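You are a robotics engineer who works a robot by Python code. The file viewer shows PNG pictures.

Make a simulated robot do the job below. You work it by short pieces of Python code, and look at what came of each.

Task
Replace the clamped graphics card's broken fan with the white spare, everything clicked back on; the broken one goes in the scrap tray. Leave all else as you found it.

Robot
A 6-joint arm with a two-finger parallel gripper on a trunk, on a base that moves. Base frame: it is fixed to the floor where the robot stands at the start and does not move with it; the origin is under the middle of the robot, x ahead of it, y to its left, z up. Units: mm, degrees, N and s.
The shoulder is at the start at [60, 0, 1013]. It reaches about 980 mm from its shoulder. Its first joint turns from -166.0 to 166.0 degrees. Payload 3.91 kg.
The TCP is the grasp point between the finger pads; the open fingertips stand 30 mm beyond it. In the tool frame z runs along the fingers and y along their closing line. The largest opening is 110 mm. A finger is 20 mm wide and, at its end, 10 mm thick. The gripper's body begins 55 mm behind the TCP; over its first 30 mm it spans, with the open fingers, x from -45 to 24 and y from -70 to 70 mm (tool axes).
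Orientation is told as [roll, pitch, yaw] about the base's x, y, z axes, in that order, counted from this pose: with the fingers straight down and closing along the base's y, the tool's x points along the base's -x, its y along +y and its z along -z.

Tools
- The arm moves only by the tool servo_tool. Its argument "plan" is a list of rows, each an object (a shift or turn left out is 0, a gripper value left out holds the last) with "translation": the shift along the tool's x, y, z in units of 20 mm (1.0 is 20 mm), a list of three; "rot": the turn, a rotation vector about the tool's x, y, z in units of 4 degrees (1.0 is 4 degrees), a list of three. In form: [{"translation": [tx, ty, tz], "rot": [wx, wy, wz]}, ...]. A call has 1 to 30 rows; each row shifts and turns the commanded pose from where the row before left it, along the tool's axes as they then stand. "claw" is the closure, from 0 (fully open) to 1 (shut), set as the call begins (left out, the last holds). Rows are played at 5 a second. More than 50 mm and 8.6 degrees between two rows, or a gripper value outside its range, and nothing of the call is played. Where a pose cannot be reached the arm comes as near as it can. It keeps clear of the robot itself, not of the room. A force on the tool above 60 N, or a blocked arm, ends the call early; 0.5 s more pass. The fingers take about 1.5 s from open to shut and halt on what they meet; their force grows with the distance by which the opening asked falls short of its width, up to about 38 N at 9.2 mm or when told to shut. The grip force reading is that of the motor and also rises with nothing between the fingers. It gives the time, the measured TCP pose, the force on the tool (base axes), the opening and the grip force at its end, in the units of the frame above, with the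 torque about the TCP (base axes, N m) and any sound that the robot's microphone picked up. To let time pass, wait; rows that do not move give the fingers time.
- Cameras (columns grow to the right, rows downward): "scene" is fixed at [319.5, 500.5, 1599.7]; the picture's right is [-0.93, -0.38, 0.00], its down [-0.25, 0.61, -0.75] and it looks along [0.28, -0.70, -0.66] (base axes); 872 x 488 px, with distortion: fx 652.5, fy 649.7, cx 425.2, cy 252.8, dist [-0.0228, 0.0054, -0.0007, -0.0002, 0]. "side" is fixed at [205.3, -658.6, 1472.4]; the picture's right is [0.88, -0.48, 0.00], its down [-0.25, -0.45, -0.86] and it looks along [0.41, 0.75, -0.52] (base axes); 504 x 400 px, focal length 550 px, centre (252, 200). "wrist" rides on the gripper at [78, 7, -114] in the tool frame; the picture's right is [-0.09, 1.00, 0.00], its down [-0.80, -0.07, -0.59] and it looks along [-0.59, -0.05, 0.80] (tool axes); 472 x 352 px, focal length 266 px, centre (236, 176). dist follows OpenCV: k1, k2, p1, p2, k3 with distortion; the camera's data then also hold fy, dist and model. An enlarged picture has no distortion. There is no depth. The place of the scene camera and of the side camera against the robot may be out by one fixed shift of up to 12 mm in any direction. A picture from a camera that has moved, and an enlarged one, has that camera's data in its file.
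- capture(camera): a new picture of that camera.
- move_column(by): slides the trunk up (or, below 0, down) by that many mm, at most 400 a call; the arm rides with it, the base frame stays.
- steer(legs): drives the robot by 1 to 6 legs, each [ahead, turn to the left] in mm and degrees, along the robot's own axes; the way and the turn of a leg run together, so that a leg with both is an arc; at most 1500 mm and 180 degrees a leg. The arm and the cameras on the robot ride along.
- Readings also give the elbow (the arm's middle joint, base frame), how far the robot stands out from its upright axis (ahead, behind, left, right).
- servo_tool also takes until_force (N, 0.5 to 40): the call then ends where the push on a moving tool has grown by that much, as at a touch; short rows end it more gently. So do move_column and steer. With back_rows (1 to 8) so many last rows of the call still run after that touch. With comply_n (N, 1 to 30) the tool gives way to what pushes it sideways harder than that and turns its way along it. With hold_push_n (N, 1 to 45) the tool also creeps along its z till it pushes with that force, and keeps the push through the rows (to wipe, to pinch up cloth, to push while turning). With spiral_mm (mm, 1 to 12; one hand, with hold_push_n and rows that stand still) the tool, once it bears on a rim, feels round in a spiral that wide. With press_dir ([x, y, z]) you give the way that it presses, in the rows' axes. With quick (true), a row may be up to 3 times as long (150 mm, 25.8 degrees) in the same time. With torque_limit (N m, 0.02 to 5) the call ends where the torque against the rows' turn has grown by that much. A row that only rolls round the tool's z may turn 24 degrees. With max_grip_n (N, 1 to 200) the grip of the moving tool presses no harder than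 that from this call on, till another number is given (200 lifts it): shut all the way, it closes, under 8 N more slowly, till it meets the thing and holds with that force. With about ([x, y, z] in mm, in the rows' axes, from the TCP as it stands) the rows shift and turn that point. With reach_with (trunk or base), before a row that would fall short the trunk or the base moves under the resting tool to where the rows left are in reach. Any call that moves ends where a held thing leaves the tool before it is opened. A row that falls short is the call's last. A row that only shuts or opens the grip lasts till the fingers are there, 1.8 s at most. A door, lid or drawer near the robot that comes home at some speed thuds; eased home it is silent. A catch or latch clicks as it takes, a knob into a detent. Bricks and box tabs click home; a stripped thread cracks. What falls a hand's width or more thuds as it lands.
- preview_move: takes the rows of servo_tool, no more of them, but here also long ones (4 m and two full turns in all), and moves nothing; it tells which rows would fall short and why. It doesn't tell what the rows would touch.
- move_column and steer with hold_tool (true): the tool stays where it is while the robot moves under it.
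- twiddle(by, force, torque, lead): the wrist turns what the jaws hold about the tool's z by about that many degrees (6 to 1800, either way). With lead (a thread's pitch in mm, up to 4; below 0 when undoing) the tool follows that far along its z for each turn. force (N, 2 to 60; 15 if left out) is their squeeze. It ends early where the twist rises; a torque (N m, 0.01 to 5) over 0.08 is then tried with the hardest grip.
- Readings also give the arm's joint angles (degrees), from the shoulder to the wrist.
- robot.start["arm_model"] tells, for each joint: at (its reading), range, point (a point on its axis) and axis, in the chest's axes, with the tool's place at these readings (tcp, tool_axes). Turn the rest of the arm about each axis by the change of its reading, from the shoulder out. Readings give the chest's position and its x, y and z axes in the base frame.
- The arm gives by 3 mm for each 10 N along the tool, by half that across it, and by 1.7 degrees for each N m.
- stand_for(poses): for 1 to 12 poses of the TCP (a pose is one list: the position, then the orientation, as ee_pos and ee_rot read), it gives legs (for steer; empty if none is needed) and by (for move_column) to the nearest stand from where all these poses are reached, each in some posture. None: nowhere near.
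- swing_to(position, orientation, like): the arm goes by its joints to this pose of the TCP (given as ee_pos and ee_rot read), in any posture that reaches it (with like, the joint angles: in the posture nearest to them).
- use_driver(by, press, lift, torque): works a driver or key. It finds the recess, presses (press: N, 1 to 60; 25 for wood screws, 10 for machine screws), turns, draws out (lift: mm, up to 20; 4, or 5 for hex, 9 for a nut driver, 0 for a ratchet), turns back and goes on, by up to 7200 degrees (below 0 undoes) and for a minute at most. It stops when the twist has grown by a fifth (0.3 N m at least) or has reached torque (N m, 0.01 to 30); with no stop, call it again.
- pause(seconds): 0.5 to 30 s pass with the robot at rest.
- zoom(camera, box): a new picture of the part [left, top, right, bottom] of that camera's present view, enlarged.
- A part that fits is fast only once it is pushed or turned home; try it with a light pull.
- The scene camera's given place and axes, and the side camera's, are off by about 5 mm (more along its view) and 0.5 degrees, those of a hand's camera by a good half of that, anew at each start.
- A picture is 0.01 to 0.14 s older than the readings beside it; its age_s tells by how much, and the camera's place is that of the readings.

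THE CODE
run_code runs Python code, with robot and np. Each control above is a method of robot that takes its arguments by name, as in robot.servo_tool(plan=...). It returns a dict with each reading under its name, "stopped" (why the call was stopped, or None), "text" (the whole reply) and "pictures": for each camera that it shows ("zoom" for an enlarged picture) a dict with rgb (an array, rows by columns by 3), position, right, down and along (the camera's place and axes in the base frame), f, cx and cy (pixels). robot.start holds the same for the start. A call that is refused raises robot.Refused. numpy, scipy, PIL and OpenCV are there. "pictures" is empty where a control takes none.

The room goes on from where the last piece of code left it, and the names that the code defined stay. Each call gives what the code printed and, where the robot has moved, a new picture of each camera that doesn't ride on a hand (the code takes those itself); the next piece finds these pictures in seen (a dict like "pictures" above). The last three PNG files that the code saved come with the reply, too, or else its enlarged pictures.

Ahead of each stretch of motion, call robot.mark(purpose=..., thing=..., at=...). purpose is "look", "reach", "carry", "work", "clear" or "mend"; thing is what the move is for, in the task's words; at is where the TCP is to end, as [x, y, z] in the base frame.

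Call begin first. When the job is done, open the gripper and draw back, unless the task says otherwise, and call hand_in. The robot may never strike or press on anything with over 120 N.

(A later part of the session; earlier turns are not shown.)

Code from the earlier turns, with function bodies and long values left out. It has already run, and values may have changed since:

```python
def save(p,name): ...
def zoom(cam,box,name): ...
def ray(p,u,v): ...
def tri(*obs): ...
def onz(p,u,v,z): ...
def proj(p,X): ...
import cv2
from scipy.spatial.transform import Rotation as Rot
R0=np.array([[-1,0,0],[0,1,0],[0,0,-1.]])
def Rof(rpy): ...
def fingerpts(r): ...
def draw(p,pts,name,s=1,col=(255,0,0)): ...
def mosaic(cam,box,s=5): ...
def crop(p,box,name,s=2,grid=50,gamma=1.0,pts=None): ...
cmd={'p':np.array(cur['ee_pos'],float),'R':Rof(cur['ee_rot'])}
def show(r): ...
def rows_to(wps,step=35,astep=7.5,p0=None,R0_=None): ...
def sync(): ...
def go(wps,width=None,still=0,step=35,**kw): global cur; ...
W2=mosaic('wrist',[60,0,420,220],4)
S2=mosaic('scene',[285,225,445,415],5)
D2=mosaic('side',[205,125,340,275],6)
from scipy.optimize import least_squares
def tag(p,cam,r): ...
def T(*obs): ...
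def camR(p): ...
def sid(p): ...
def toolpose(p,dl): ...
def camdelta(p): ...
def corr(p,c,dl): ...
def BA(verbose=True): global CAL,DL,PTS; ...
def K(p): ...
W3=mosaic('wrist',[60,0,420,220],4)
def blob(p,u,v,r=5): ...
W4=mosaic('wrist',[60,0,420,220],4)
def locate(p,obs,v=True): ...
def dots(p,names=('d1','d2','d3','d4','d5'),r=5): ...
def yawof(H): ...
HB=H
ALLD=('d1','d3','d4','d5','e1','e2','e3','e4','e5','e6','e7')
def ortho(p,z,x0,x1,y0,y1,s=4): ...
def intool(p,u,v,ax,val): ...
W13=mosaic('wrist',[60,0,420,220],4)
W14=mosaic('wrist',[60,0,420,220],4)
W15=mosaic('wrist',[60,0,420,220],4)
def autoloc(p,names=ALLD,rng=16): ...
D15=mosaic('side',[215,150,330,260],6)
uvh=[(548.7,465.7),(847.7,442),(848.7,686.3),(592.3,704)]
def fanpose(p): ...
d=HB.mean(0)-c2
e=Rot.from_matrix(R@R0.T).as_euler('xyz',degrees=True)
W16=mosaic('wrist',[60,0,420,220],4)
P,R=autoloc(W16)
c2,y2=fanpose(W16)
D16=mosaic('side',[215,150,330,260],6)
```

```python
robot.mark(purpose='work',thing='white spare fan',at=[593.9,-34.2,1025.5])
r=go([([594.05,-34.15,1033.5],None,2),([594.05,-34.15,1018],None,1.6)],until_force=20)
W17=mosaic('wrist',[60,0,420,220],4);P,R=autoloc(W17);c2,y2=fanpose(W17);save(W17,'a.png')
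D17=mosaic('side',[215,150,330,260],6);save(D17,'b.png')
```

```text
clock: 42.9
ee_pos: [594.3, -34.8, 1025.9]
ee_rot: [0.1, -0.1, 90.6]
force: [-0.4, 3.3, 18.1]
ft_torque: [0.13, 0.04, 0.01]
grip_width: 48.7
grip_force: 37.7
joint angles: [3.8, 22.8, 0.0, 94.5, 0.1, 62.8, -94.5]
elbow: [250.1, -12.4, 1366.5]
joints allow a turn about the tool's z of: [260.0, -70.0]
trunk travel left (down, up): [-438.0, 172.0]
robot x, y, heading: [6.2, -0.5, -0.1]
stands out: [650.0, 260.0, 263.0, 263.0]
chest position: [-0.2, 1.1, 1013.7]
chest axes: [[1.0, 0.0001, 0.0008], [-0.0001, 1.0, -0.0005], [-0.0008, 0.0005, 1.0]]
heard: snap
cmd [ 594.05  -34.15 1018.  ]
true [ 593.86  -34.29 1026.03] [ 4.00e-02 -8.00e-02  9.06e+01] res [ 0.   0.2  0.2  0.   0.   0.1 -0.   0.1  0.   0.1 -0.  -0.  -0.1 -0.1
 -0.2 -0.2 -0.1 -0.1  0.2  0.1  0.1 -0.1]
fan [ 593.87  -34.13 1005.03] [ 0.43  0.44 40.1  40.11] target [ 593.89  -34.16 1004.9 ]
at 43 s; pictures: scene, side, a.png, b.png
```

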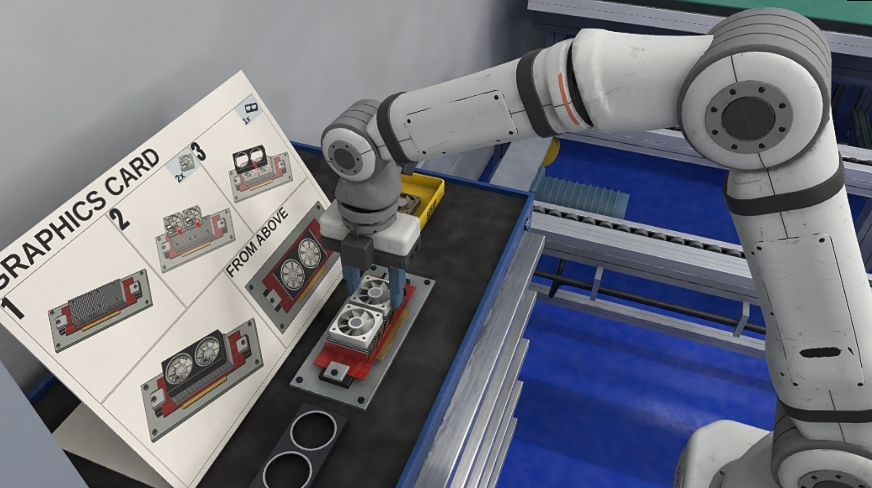

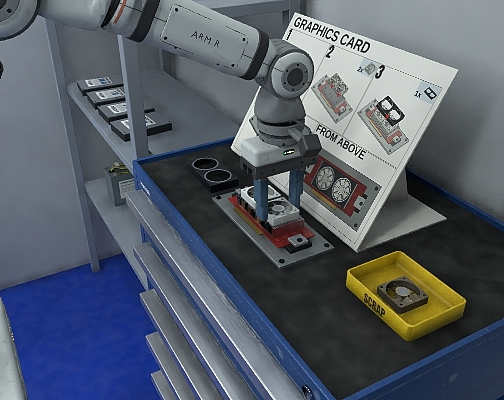

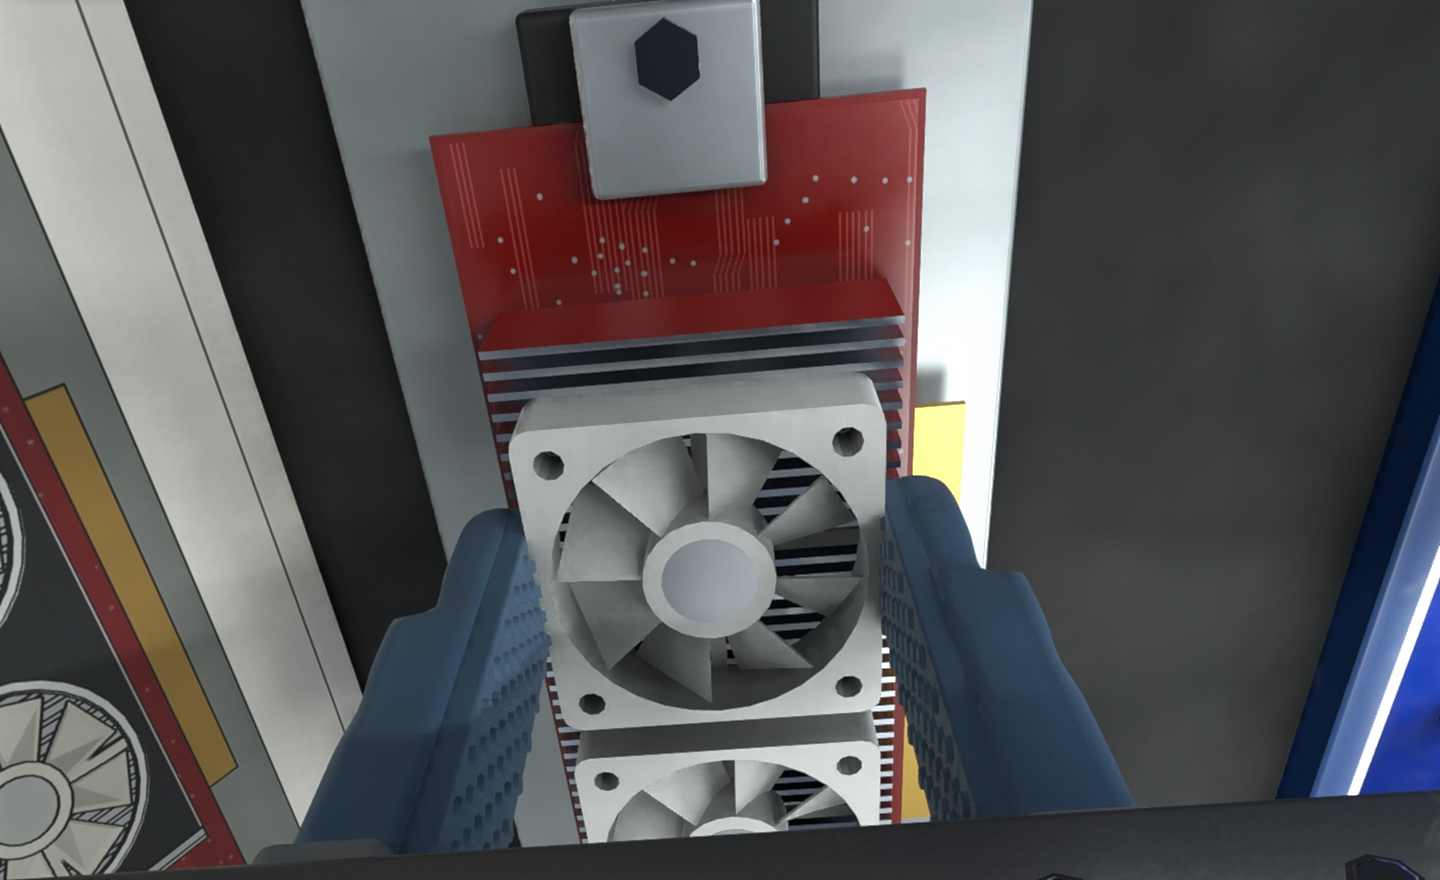

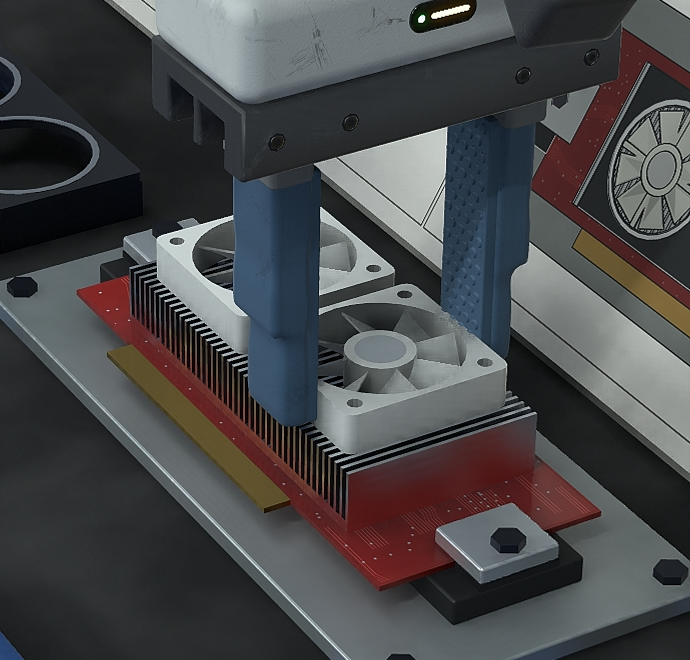

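```python
r=go([([594.0,-34.15,1027.8],None,2.5)],still=3)
W18=mosaic('wrist',[60,0,420,220],4);P,R=autoloc(W18)
SP=mosaic('scene',[235,395,365,488],6);save(SP,'a.png')
```

```text
clock: 44.4
ee_pos: [594.4, -34.8, 1026.0]
ee_rot: [0.1, -0.2, 90.6]
force: [1.4, 3.8, -3.8]
mean force: [1.36, 3.63, -3.62]
ft_torque: [-0.02, -0.04, 0.04]
grip_width: 48.7
grip_force: 37.9
joint angles: [3.8, 22.6, 0.0, 94.7, 0.2, 62.8, -94.5]
elbow: [248.5, -11.3, 1368.7]
joints allow a turn about the tool's z of: [260.0, -70.0]
trunk travel left (down, up): [-438.0, 172.0]
robot x, y, heading: [6.2, -0.5, -0.1]
stands out: [650.0, 260.0, 263.0, 263.0]
chest position: [0.3, 1.0, 1012.3]
chest axes: [[1.0, 0.0001, -0.0006], [-0.0001, 1.0, -0.0004], [0.0006, 0.0004, 1.0]]
cmd [ 594.    -34.15 1027.8 ]
true [ 593.86  -34.35 1026.07] [ 6.000e-02 -1.600e-01  9.058e+01] res [-0.   0.2  0.2  0.   0.1  0.  -0.   0.   0.   0.1  0.  -0.   0.  -0.1
 -0.3 -0.1 -0.1 -0.1  0.2  0.1  0.  -0. ]
at 44 s; pictures: scene, side, a.png
```

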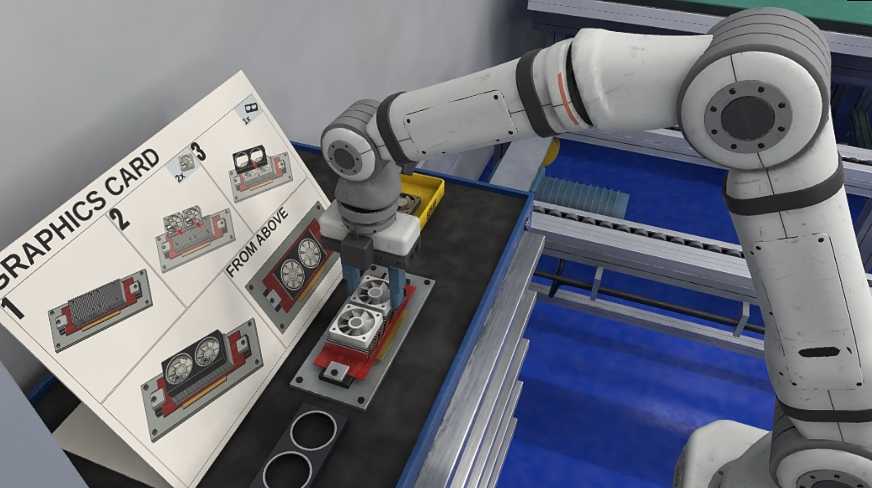

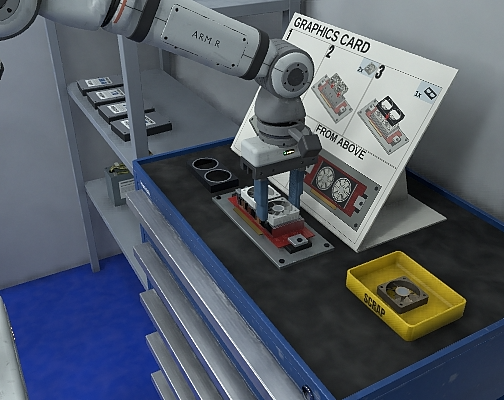

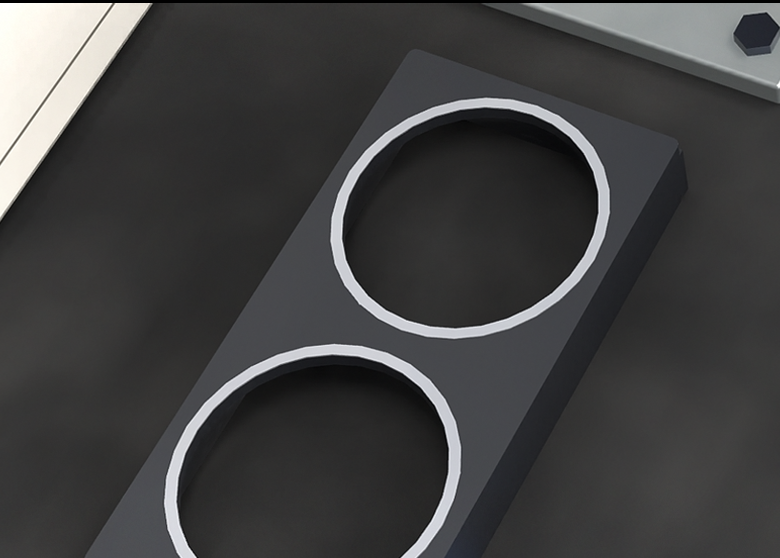

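```python
print(onz(K(SP),470,218,975),onz(K(SP),412,47,975),onz(K(SP),681,140,975))
robot.mark(purpose='clear',thing='white spare fan',at=[594,-34,1052])
r=go([],width=74,still=2)
robot.mark(purpose='reach',thing='graphics card shroud',at=[580.4,188,991.6])
r=go([([594,-33,1048],None,11),([592.5,-10,1055],None,25),([582,160,1050],[0,0,90.6],36),([580,188,1020],None,21)],still=1)
W19=mosaic('wrist',[60,0,420,220],4);save(W19,'a.png')
from scipy.ndimage import map_coordinates
def shroudfit(p,c0,yaw0,free_r=False,rad=None,tilt=False):
    q=K(p);g=p['rgb'].astype(float).mean(-1);x=np.array([*c0,yaw0,0,0],float)
    def cen(x,s): return x[:3]+Rot.from_euler('xyz',[x[4],x[5],x[3]],degrees=True).apply([0,s*28.05,0])
    for span in(3.0,1.0):
        pts=[]
        for s in(-1,1):
            for a in np.radians(np.arange(0,360,5)):
                rs=np.arange(RR-span,RR+span,.04);X=cen(x,s)+np.outer(rs,[np.cos(a),np.sin(a),0]);uv=proj(q,X)
                if uv[:,1].max()>min(805,g.shape[0]-2) or uv.min()<1:continue
                v=map_coordinates(g,[uv[:,1],uv[:,0]],order=3 if 0 else 1);dv=v[6:]-v[:-6];i=np.argmin(dv)
                if dv[i]<-15:pts.append((s,*uv[i+3]))
        rays=[(s,)+ray(q,u,v) for s,u,v in pts]
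        def res(x):
            n=Rot.from_euler('xyz',[x[4],x[5],x[3]],degrees=True).apply([0,0,1]);C={s:cen(x,s) for s in(-1,1)}
            return np.array([np.linalg.norm(o+d*((x[:3]-o)@n)/(d@n)-C[s])-RR for s,o,d in rays]+list(x[4:]*(.01 if tilt else 100)))
        sol=least_squares(res,x,loss='cauchy',f_scale=.1);x=sol.x
    P,R=toolpose(p,DL)
    print('shroud',x.round(2),'n',len(pts),'med',np.median(abs(res(x))).round(3),'in tool',(R.T@(x[:3]-P)).round(2),'tool',P.round(2),Rot.from_matrix(R@R0.T).as_euler('xyz',degrees=True).round(2))
    return x
RR=np.linalg.norm(onz(K(W4),486,388,1009)-onz(K(W4),896,378,1009))/2;print(RR)
SH0=shroudfit(W4,[593.5,-6.4,1009],.5,tilt=True);shroudfit(W3,[593.5,-6.4,1009],.5,tilt=True);shroudfit(W2,[593.5,-6.4,1009],.5,tilt=True)
sp=shroudfit(W19,[580.4,188,975],.5,tilt=True)
```

```text
[579.31263168 160.79426381 975.        ] [608.16888843 131.76504615 975.        ] [550.87299921 131.39421705 975.        ]
clock: 46.2
ee_pos: [594.4, -34.8, 1025.7]
ee_rot: [0.1, -0.1, 90.6]
force: [-0.1, 1.2, 0.2]
mean force: [0.24, 0.17, 0.24]
ft_torque: [0.01, -0.01, 0.02]
grip_width: 73.9
grip_force: 0.1
joint angles: [3.7, 22.7, 0.0, 94.7, 0.1, 62.7, -94.4]
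elbow: [247.6, -11.6, 1364.0]
joints allow a turn about the tool's z of: [260.0, -70.0]
trunk travel left (down, up): [-438.0, 172.0]
robot x, y, heading: [6.2, -0.5, -0.1]
stands out: [650.0, 260.0, 263.0, 263.0]
chest position: [-0.1, 0.7, 1012.3]
chest axes: [[1.0, 0.0001, -0.0001], [-0.0001, 1.0, 0.0], [0.0001, 0.0, 1.0]]
cmd [ 594.    -34.15 1027.8 ]
clock: 48.7
ee_pos: [578.8, 187.7, 1019.7]
ee_rot: [0.0, 0.0, 90.7]
force: [-0.4, -0.8, 0.1]
ft_torque: [0.01, -0.01, 0.03]
grip_width: 73.9
grip_force: 0.0
joint angles: [-19.9, 25.2, 0.0, 91.7, -0.1, 63.2, -70.6]
elbow: [254.2, 71.8, 1358.3]
joints allow a turn about the tool's z of: [240.0, -100.0]
trunk travel left (down, up): [-438.0, 172.0]
robot x, y, heading: [6.2, -0.5, -0.1]
stands out: [635.0, 260.0, 263.0, 263.0]
chest position: [-0.2, 0.6, 1012.3]
chest axes: [[1.0, 0.0001, 0.0], [-0.0001, 1.0, 0.0001], [0.0, -0.0001, 1.0]]
cmd [ 580.  188. 1020.]
25.464106505749804
shroud [ 5.93620e+02 -6.49000e+00  1.00964e+03  5.20000e-01 -3.00000e-01
 -1.00000e-02] n 118 med 0.045 in tool [ 0.39 -0.08 16.2 ] tool [ 593.45   -6.12 1025.84] [-2.700e-01 -7.000e-02  9.068e+01]
shroud [ 5.93640e+02 -6.49000e+00  1.00952e+03  4.90000e-01 -3.40000e-01
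  6.00000e-02] n 119 med 0.046 in tool [ 1.53 -1.14 16.53] tool [ 592.55   -4.93 1026.06] [ 0.21  0.14 90.67]
shroud [ 5.93600e+02 -6.52000e+00  1.00967e+03  5.10000e-01 -2.30000e-01
  1.00000e-02] n 144 med 0.042 in tool [-2.93 -0.19 65.54] tool [ 593.67   -9.32 1075.22] [ 0.17  0.11 91.5 ]
shroud [ 5.7963e+02  1.8825e+02  9.7494e+02  1.5000e-01 -1.7000e-01 -7.0000e-02] n 144 med 0.048 in tool [-0.18 -1.06 44.46] tool [ 578.57  188.14 1019.4 ] [1.000e-02 1.000e-01 9.057e+01]
at 49 s; pictures: scene, side, a.png
```

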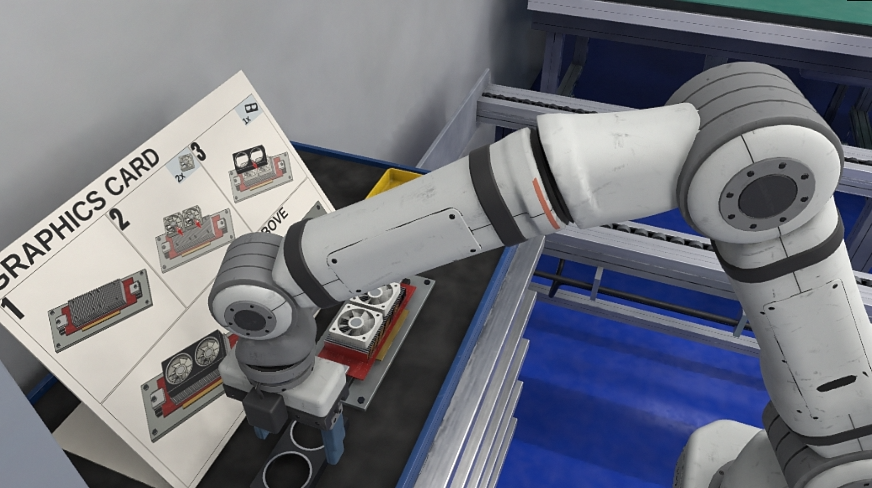

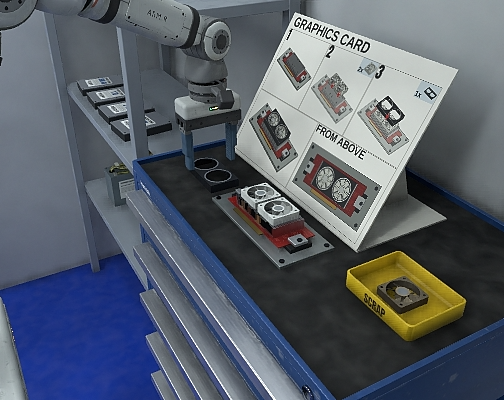

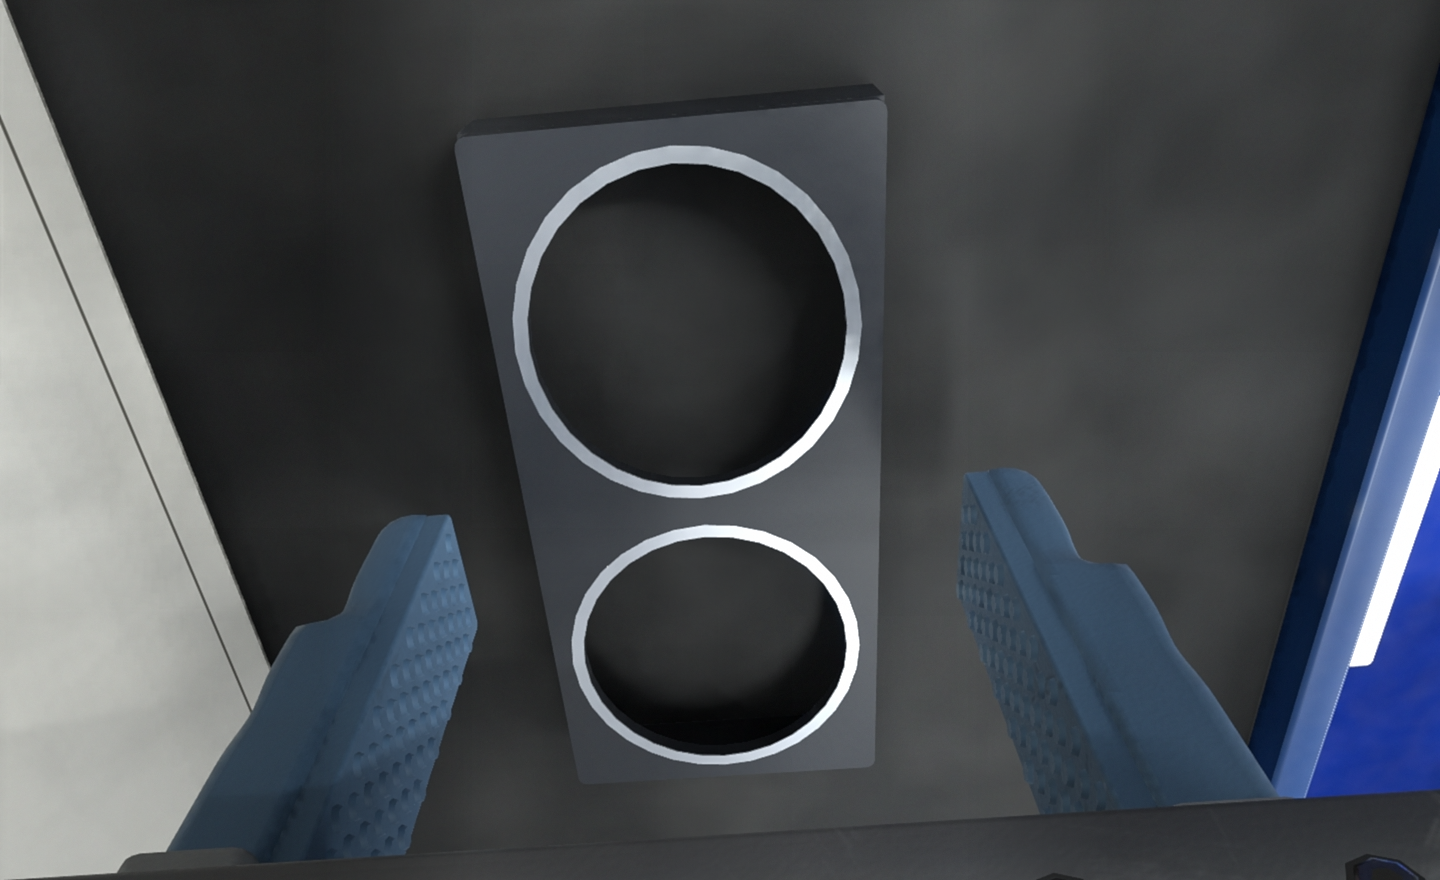

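```python
np.set_printoptions(suppress=True)
P,R=toolpose(W19,DL);cmd['p']=P.copy();cmd['R']=R.copy()
r=go([([sp[0],sp[1]+.2,sp[2]+16.3],[0,0,90.2],8)])
r=go([],width=44,still=4)
W20=mosaic('wrist',[60,0,420,220],4);shroudfit(W20,sp[:3],.2,tilt=True)
assert 55<r['grip_width']<58
robot.mark(purpose='carry',thing='graphics card shroud',at=[593.6,-6.3,1025.9])
r=go([([sp[0],sp[1],1005],None,7),([sp[0],186,1038],None,17),([582,160,1058],None,33),([592.5,12,1058],[0,0,90.55],37),([593.4,-6.3,1053],None,10),([593.4,-6.3,1043],None,5)],still=1)
W21=mosaic('wrist',[60,0,420,220],4);save(W21,'a.png')
DN=('d1','d3','d4','d5','d2')
P,R=autoloc(W21,DN);s2=shroudfit(W21,P+[0,0,-16.2],.5,tilt=True)
D21=mosaic('side',[215,150,330,260],6);save(D21,'b.png')
```

```text
clock: 50.0
ee_pos: [580.7, 186.1, 992.6]
ee_rot: [0.0, 0.1, 90.1]
force: [0.6, -0.4, 0.3]
ft_torque: [0.02, 0.0, -0.01]
grip_width: 73.9
grip_force: 0.0
joint angles: [-19.8, 26.9, 0.0, 93.5, -0.1, 59.7, -70.3]
elbow: [261.2, 72.0, 1353.5]
joints allow a turn about the tool's z of: [240.0, -100.0]
trunk travel left (down, up): [-438.0, 172.0]
robot x, y, heading: [6.2, -0.5, -0.1]
stands out: [636.0, 260.0, 263.0, 263.0]
chest position: [-0.1, 0.7, 1012.3]
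chest axes: [[1.0, 0.0001, 0.0], [-0.0001, 1.0, 0.0], [0.0, 0.0, 1.0]]
cmd [579.63 188.45 991.24]
clock: 51.4
ee_pos: [581.0, 186.2, 992.3]
ee_rot: [0.1, 0.1, 90.1]
force: [-0.7, 0.5, 0.0]
mean force: [0.07, 0.14, 0.07]
ft_torque: [0.02, 0.02, 0.01]
grip_width: 56.5
grip_force: 37.8
joint angles: [-19.8, 26.9, 0.0, 93.5, -0.1, 59.7, -70.3]
elbow: [261.2, 72.0, 1353.5]
joints allow a turn about the tool's z of: [240.0, -100.0]
trunk travel left (down, up): [-438.0, 172.0]
robot x, y, heading: [6.2, -0.5, -0.1]
stands out: [637.0, 260.0, 263.0, 263.0]
chest position: [-0.0, 0.7, 1012.3]
chest axes: [[1.0, 0.0, -0.0002], [0.0, 1.0, 0.0], [0.0002, 0.0, 1.0]]
cmd [579.63 188.45 991.24]
shroud [580.87 187.25 975.54   0.11  -0.34   0.08] n 117 med 0.049 in tool [-0.77 -0.06 16.98] tool [580.83 186.51 992.53] [ 0.08  0.11 90.09]
clock: 54.5
ee_pos: [594.0, -7.3, 1044.9]
ee_rot: [0.2, -0.1, 90.6]
force: [0.0, 0.5, -0.2]
ft_torque: [0.0, 0.0, -0.03]
grip_width: 56.5
grip_force: 37.8
joint angles: [0.8, 21.6, 0.0, 93.3, 0.1, 65.2, -91.5]
elbow: [241.9, -4.2, 1372.0]
joints allow a turn about the tool's z of: [260.0, -80.0]
trunk travel left (down, up): [-438.0, 172.0]
robot x, y, heading: [6.2, -0.5, -0.1]
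stands out: [650.0, 260.0, 263.0, 263.0]
chest position: [0.1, 0.7, 1012.3]
chest axes: [[1.0, 0.0001, -0.0003], [-0.0001, 1.0, 0.0], [0.0003, 0.0, 1.0]]
cmd [ 593.4   -6.3 1043. ]
true [ 593.59   -7.37 1043.84] [ 0.19 -0.11 90.6 ] res [-0.  -0.1  0.1  0.   0.   0.1 -0.1 -0.   0.1 -0.1]
shroud [ 593.58   -6.57 1026.89    0.6    -0.16    0.19] n 117 med 0.047 in tool [-0.76 -0.05 16.96] tool [ 593.59   -7.37 1043.84] [ 0.19 -0.11 90.6 ]
at 55 s; pictures: scene, side, a.png, b.png
```

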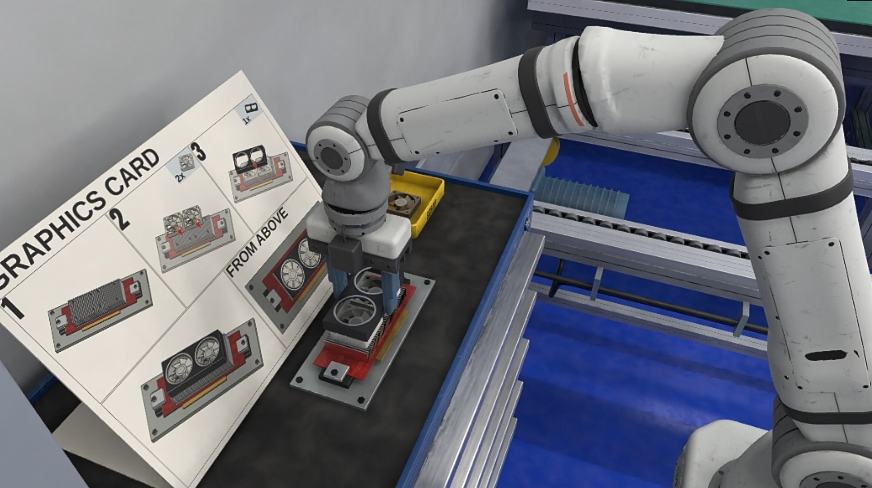

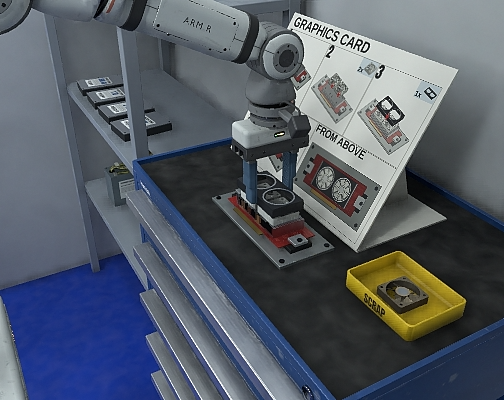

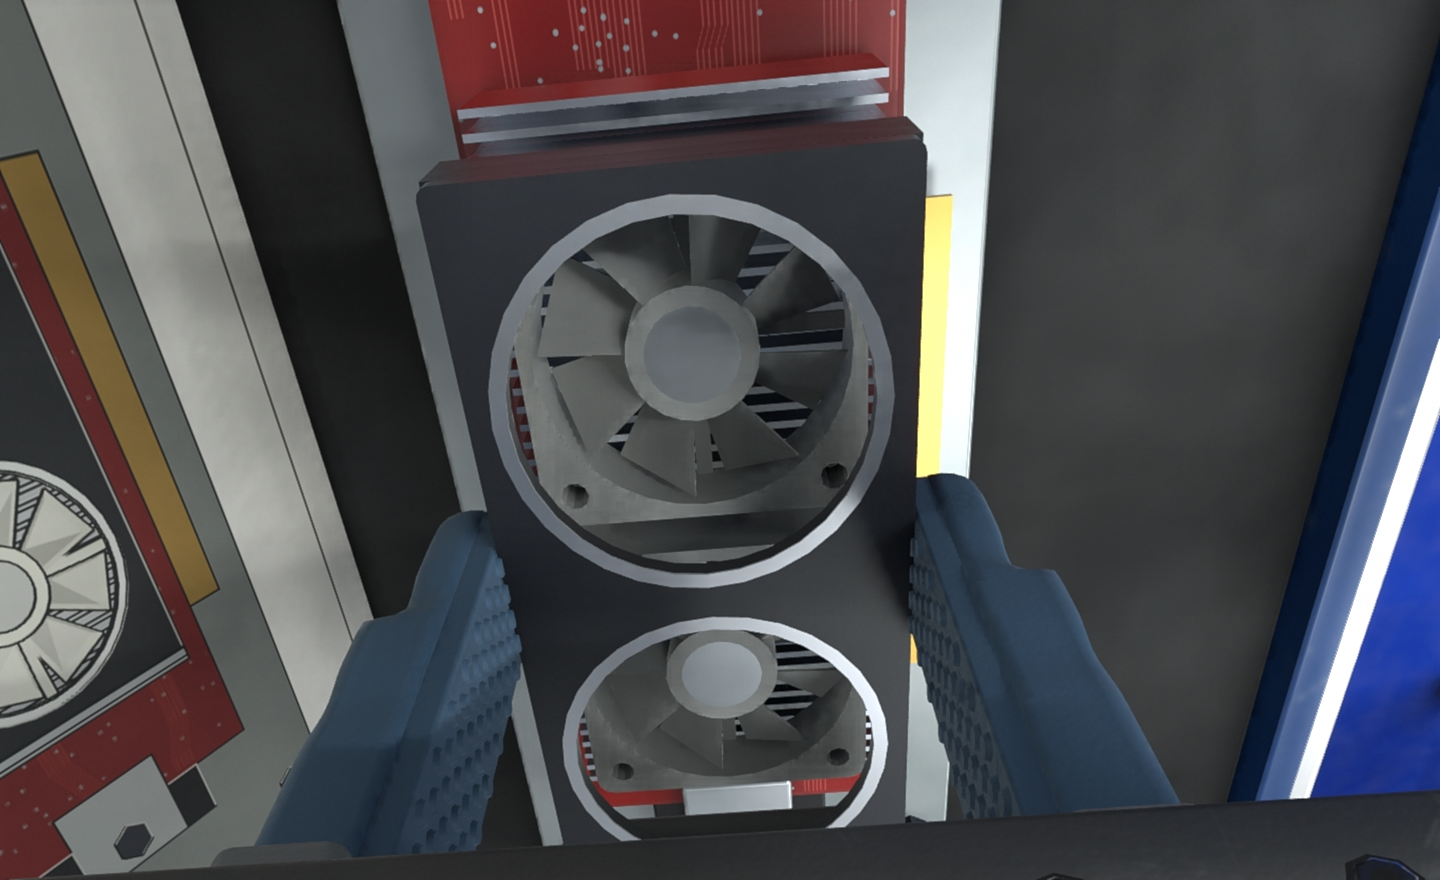

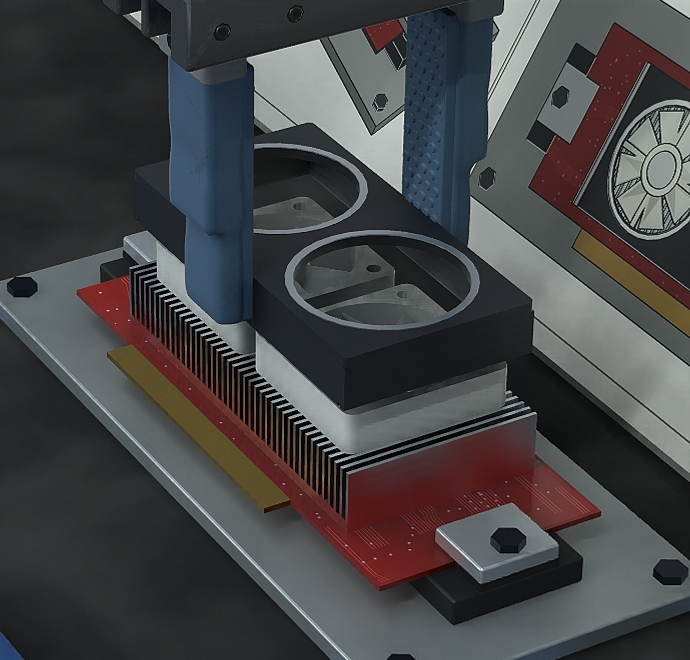

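```python
robot.mark(purpose='work',thing='graphics card shroud',at=[593.6,-7.3,1026.6])
r=go([([593.4,-6.25,1031],None,2.5),([593.4,-6.25,1018],None,1.7)],until_force=20)
W22=mosaic('wrist',[60,0,420,220],4);save(W22,'a.png')
P,R=autoloc(W22,DN);s2=shroudfit(W22,P+[0,0,-16.9],.5,tilt=True)
D22=mosaic('side',[215,165,330,260],6);save(D22,'b.png')
```

```text
clock: 57.3
ee_pos: [594.0, -7.2, 1026.6]
ee_rot: [0.0, 0.0, 90.6]
force: [0.4, 0.0, 13.3]
ft_torque: [-0.05, 0.15, 0.0]
grip_width: 56.5
grip_force: 38.3
joint angles: [0.8, 22.6, 0.0, 94.8, 0.0, 62.7, -91.4]
elbow: [248.6, -0.3, 1367.7]
joints allow a turn about the tool's z of: [260.0, -80.0]
trunk travel left (down, up): [-438.0, 172.0]
robot x, y, heading: [6.2, -0.5, -0.1]
stands out: [650.0, 260.0, 263.0, 263.0]
chest position: [0.2, -1.0, 1012.5]
chest axes: [[1.0, 0.0001, 0.0008], [-0.0001, 1.0, -0.0001], [-0.0008, 0.0001, 1.0]]
heard: snap
cmd [ 593.4    -6.25 1018.  ]
true [ 593.58   -7.19 1026.2 ] [-0.02  0.1  90.58] res [-0.2  0.1  0.2  0.1  0.1 -0.1 -0.1  0.  -0.1 -0.1]
shroud [ 593.63   -6.45 1009.25    0.58   -0.45    0.01] n 117 med 0.046 in tool [-0.77 -0.06 16.95] tool [ 593.58   -7.19 1026.2 ] [-0.02  0.1  90.58]
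at 57 s; pictures: scene, side, a.png, b.png
```

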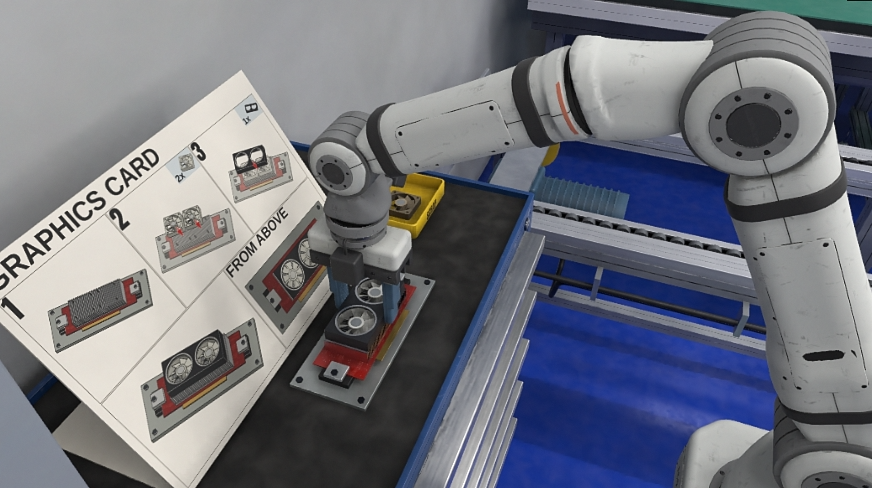

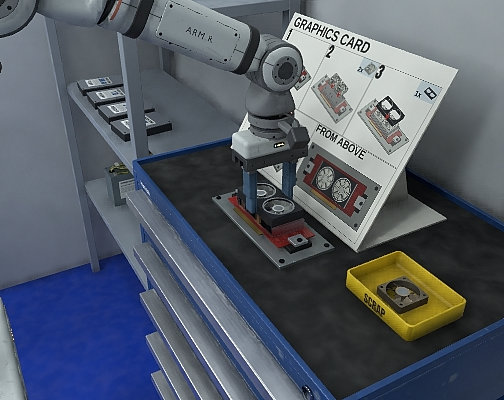

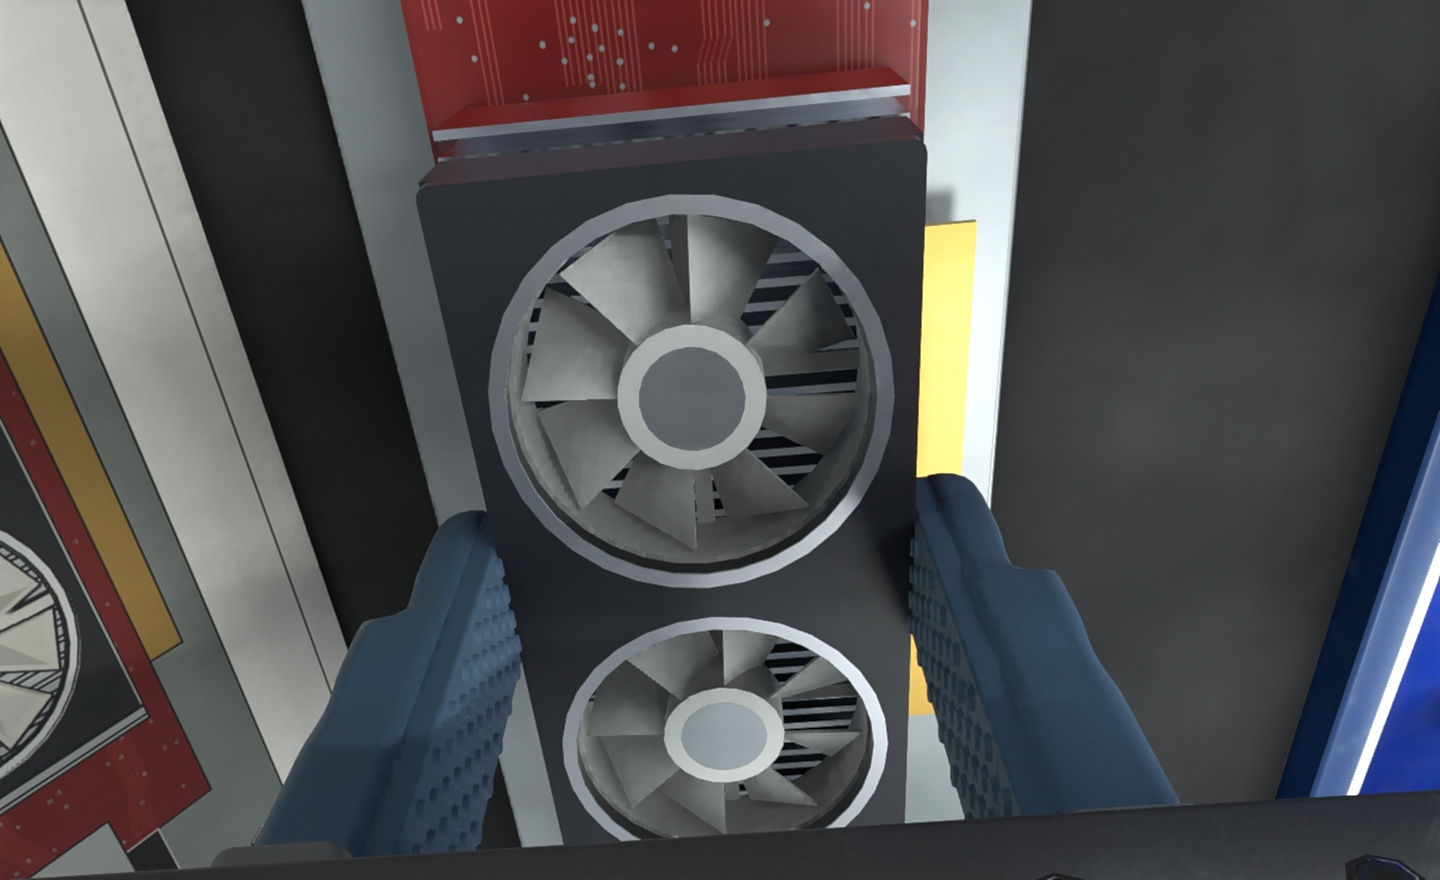

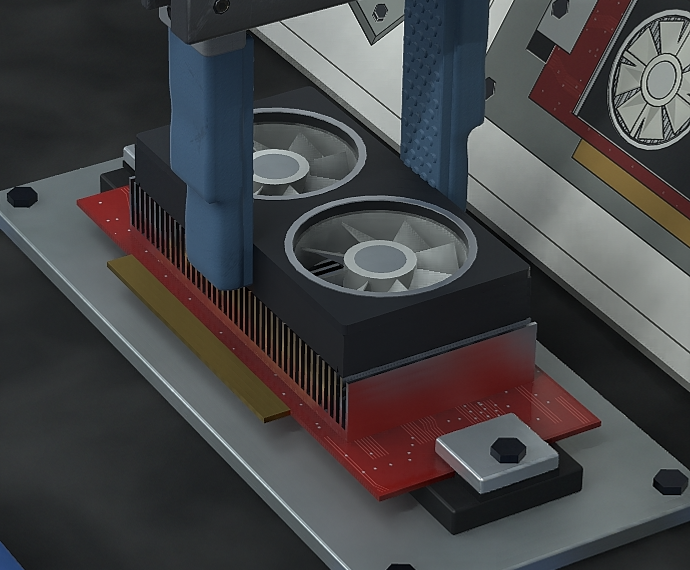

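```python
r=go([([593.4,-6.25,1026.8],None,2.5)],still=3)
W23=mosaic('wrist',[60,0,420,220],4);P,R=autoloc(W23,DN);s2=shroudfit(W23,P+[0,0,-16.9],.5,tilt=True)
```

```text
clock: 58.8
ee_pos: [594.0, -7.2, 1026.6]
ee_rot: [0.1, 0.0, 90.6]
force: [-1.9, -2.3, -3.3]
mean force: [-2.33, -2.86, -4.11]
ft_torque: [-0.06, -0.05, 0.02]
grip_width: 56.5
grip_force: 37.4
joint angles: [0.7, 22.5, 0.0, 94.9, -0.1, 62.7, -91.3]
elbow: [248.0, -1.1, 1370.1]
joints allow a turn about the tool's z of: [260.0, -80.0]
trunk travel left (down, up): [-438.0, 172.0]
robot x, y, heading: [6.2, -0.5, -0.1]
stands out: [650.0, 260.0, 263.0, 263.0]
chest position: [0.6, -1.1, 1013.1]
chest axes: [[1.0, 0.0001, -0.0002], [-0.0001, 1.0, 0.0003], [0.0002, -0.0003, 1.0]]
cmd [ 593.4    -6.25 1026.8 ]
true [ 593.64   -7.18 1026.24] [ 0.06  0.12 90.58] res [-0.2  0.   0.1  0.1  0.2 -0.1 -0.1 -0.  -0.  -0. ]
shroud [ 593.66   -6.44 1009.28    0.58   -0.39    0.11] n 117 med 0.045 in tool [-0.77 -0.05 16.96] tool [ 593.64   -7.18 1026.24] [ 0.06  0.12 90.58]
at 59 s; pictures: scene, side, 410_zoom.png, 411_zoom.png, 412_zoom.png
```

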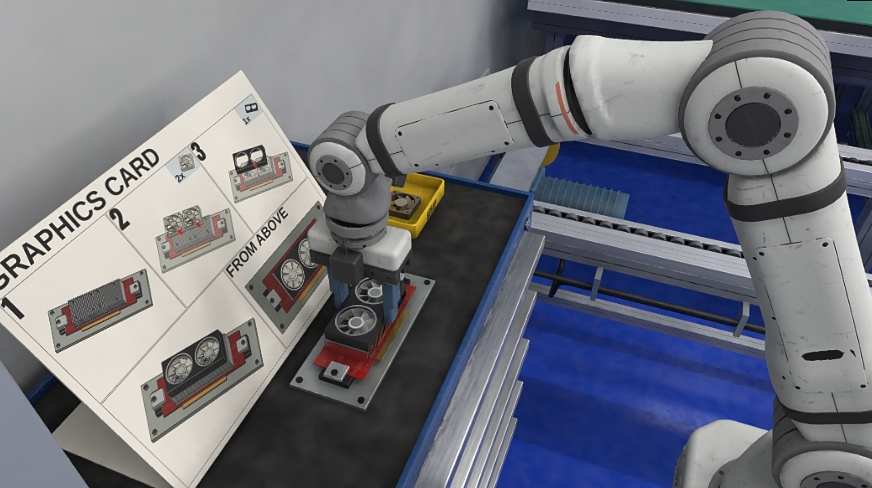

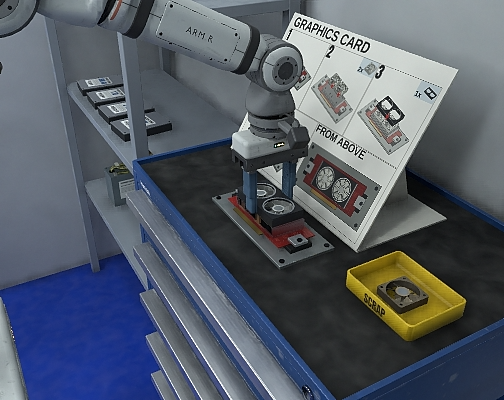

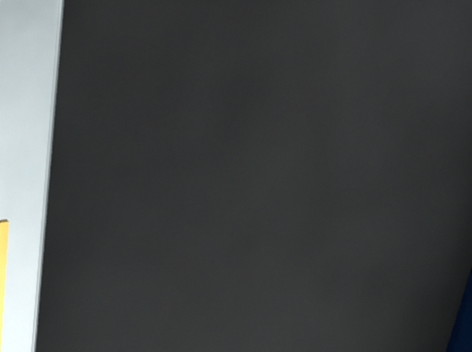

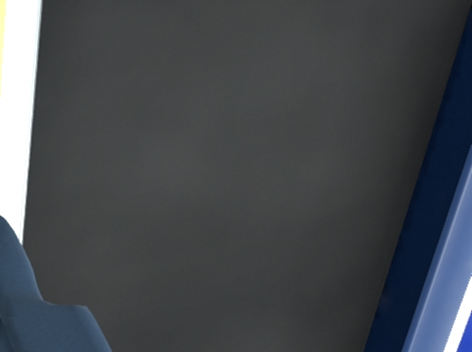

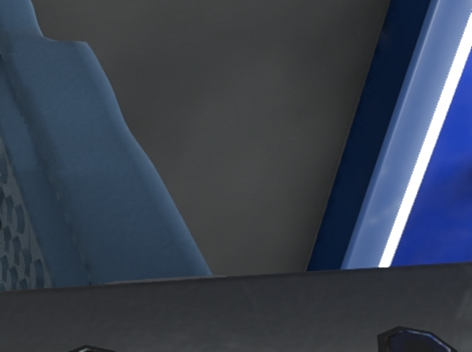

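```python
robot.mark(purpose='clear',thing='graphics card shroud',at=[490,-20,1150])
r=go([],width=76,still=2)
r=go([([593,-6.3,1066],None,20),([560,-11,1115],None,30),([490,-20,1150],None,28)],width=110)
SE=mosaic('scene',[280,160,460,415],4);DE=mosaic('side',[205,170,475,350],4);save(SE,'a.png');save(DE,'b.png')
shroudfit(SE,[593.6,-6.5,1009.4],.5);shroudfit(S2,[593.6,-6.5,1009.4],.5)
shroudfit(DE,[593.6,-6.5,1009.4],.5);shroudfit(D2,[593.6,-6.5,1009.4],.5)
```

```text
clock: 60.2
ee_pos: [594.2, -7.2, 1026.4]
ee_rot: [0.1, 0.0, 90.6]
force: [0.0, 0.3, 0.0]
mean force: [0.17, -0.26, 0.24]
ft_torque: [0.0, 0.01, -0.01]
grip_width: 76.3
grip_force: 0.2
joint angles: [0.8, 22.5, 0.0, 94.9, 0.0, 62.7, -91.4]
elbow: [250.2, -4.0, 1367.7]
joints allow a turn about the tool's z of: [260.0, -80.0]
trunk travel left (down, up): [-438.0, 172.0]
robot x, y, heading: [6.2, -0.5, -0.1]
stands out: [650.0, 260.0, 263.0, 263.0]
chest position: [0.6, -0.8, 1013.1]
chest axes: [[1.0, 0.0001, -0.0002], [-0.0001, 1.0, 0.0], [0.0002, 0.0, 1.0]]
cmd [ 593.4    -6.25 1026.8 ]
clock: 62.1
ee_pos: [491.1, -23.4, 1150.3]
ee_rot: [0.0, 0.0, 90.6]
force: [1.4, -0.4, -1.0]
ft_torque: [-0.04, 0.0, 0.0]
grip_width: 109.9
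grip_force: 0.0
joint angles: [3.0, 3.6, 0.0, 100.6, 0.0, 75.8, -93.6]
elbow: [123.3, -2.7, 1410.5]
joints allow a turn about the tool's z of: [260.0, -70.0]
trunk travel left (down, up): [-438.0, 172.0]
robot x, y, heading: [6.2, -0.5, -0.1]
stands out: [561.0, 260.0, 263.0, 263.0]
chest position: [0.9, -0.8, 1013.1]
chest axes: [[1.0, 0.0, -0.0004], [0.0, 1.0, 0.0], [0.0004, 0.0, 1.0]]
cmd [ 490.  -20. 1150.]
shroud [ 593.29   -5.69 1010.03    0.64    0.     -0.  ] n 144 med 0.052 in tool [ -16.64 -102.37  140.27] tool [ 491.1  -23.4 1150.3] [ 0.   0.  90.6]
shroud [ 593.3    -5.79 1009.91    0.58    0.     -0.  ] n 134 med 0.051 in tool [-3.66  0.08 65.3 ] tool [ 593.67   -9.32 1075.22] [ 0.17  0.11 91.5 ]
shroud [ 593.3    -6.31 1009.46    0.65   -0.     -0.  ] n 144 med 0.078 in tool [ -16.02 -102.37  140.84] tool [ 491.1  -23.4 1150.3] [ 0.   0.  90.6]
shroud [ 593.67   -5.84 1009.      0.56   -0.     -0.  ] n 136 med 0.063 in tool [-3.6  -0.28 66.2 ] tool [ 593.67   -9.32 1075.22] [ 0.17  0.11 91.5 ]
at 62 s; pictures: scene, side, a.png, b.png
```

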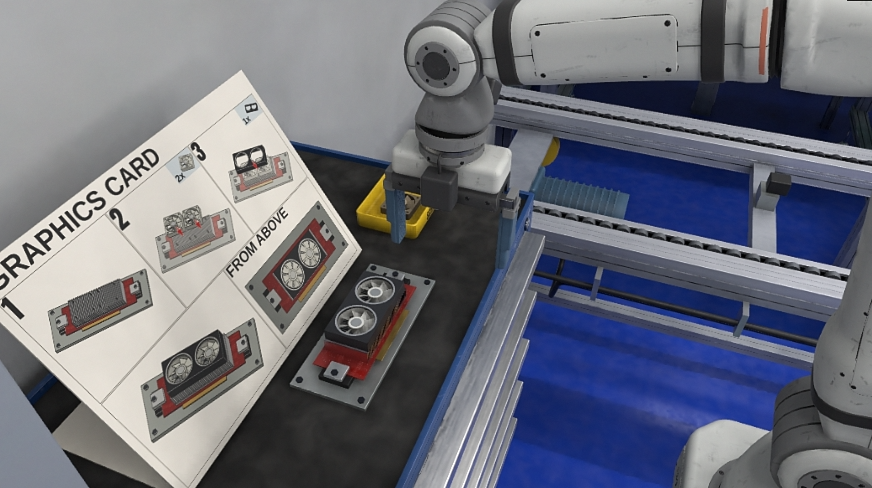

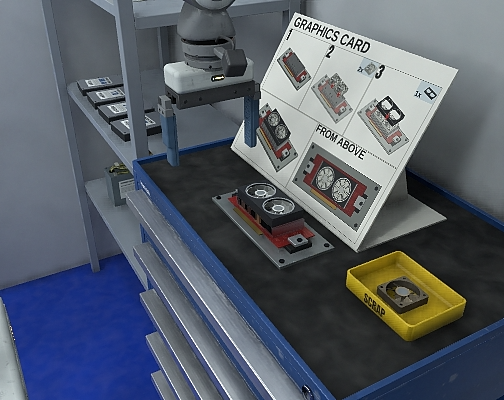

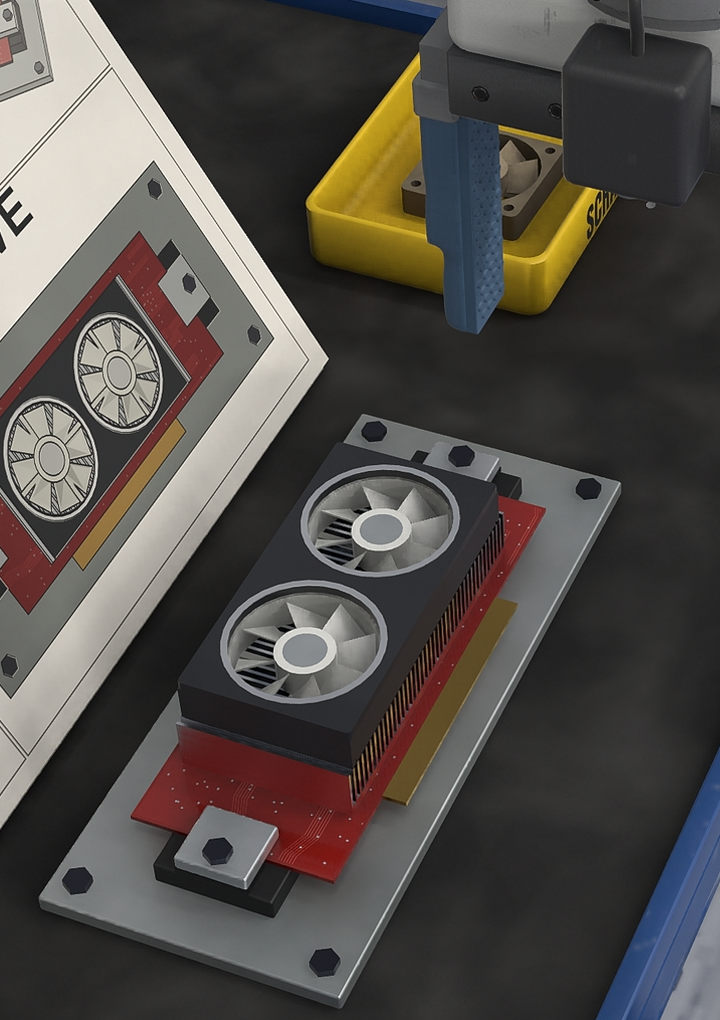

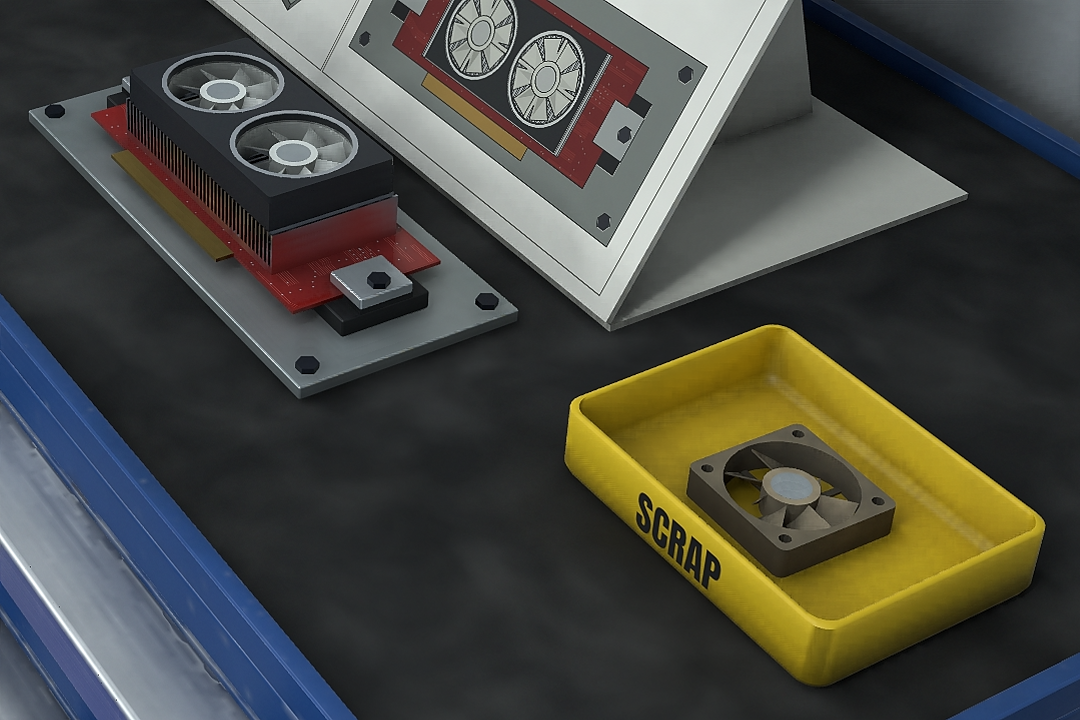

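Request:
hand_in()

```text
Handed in.
```

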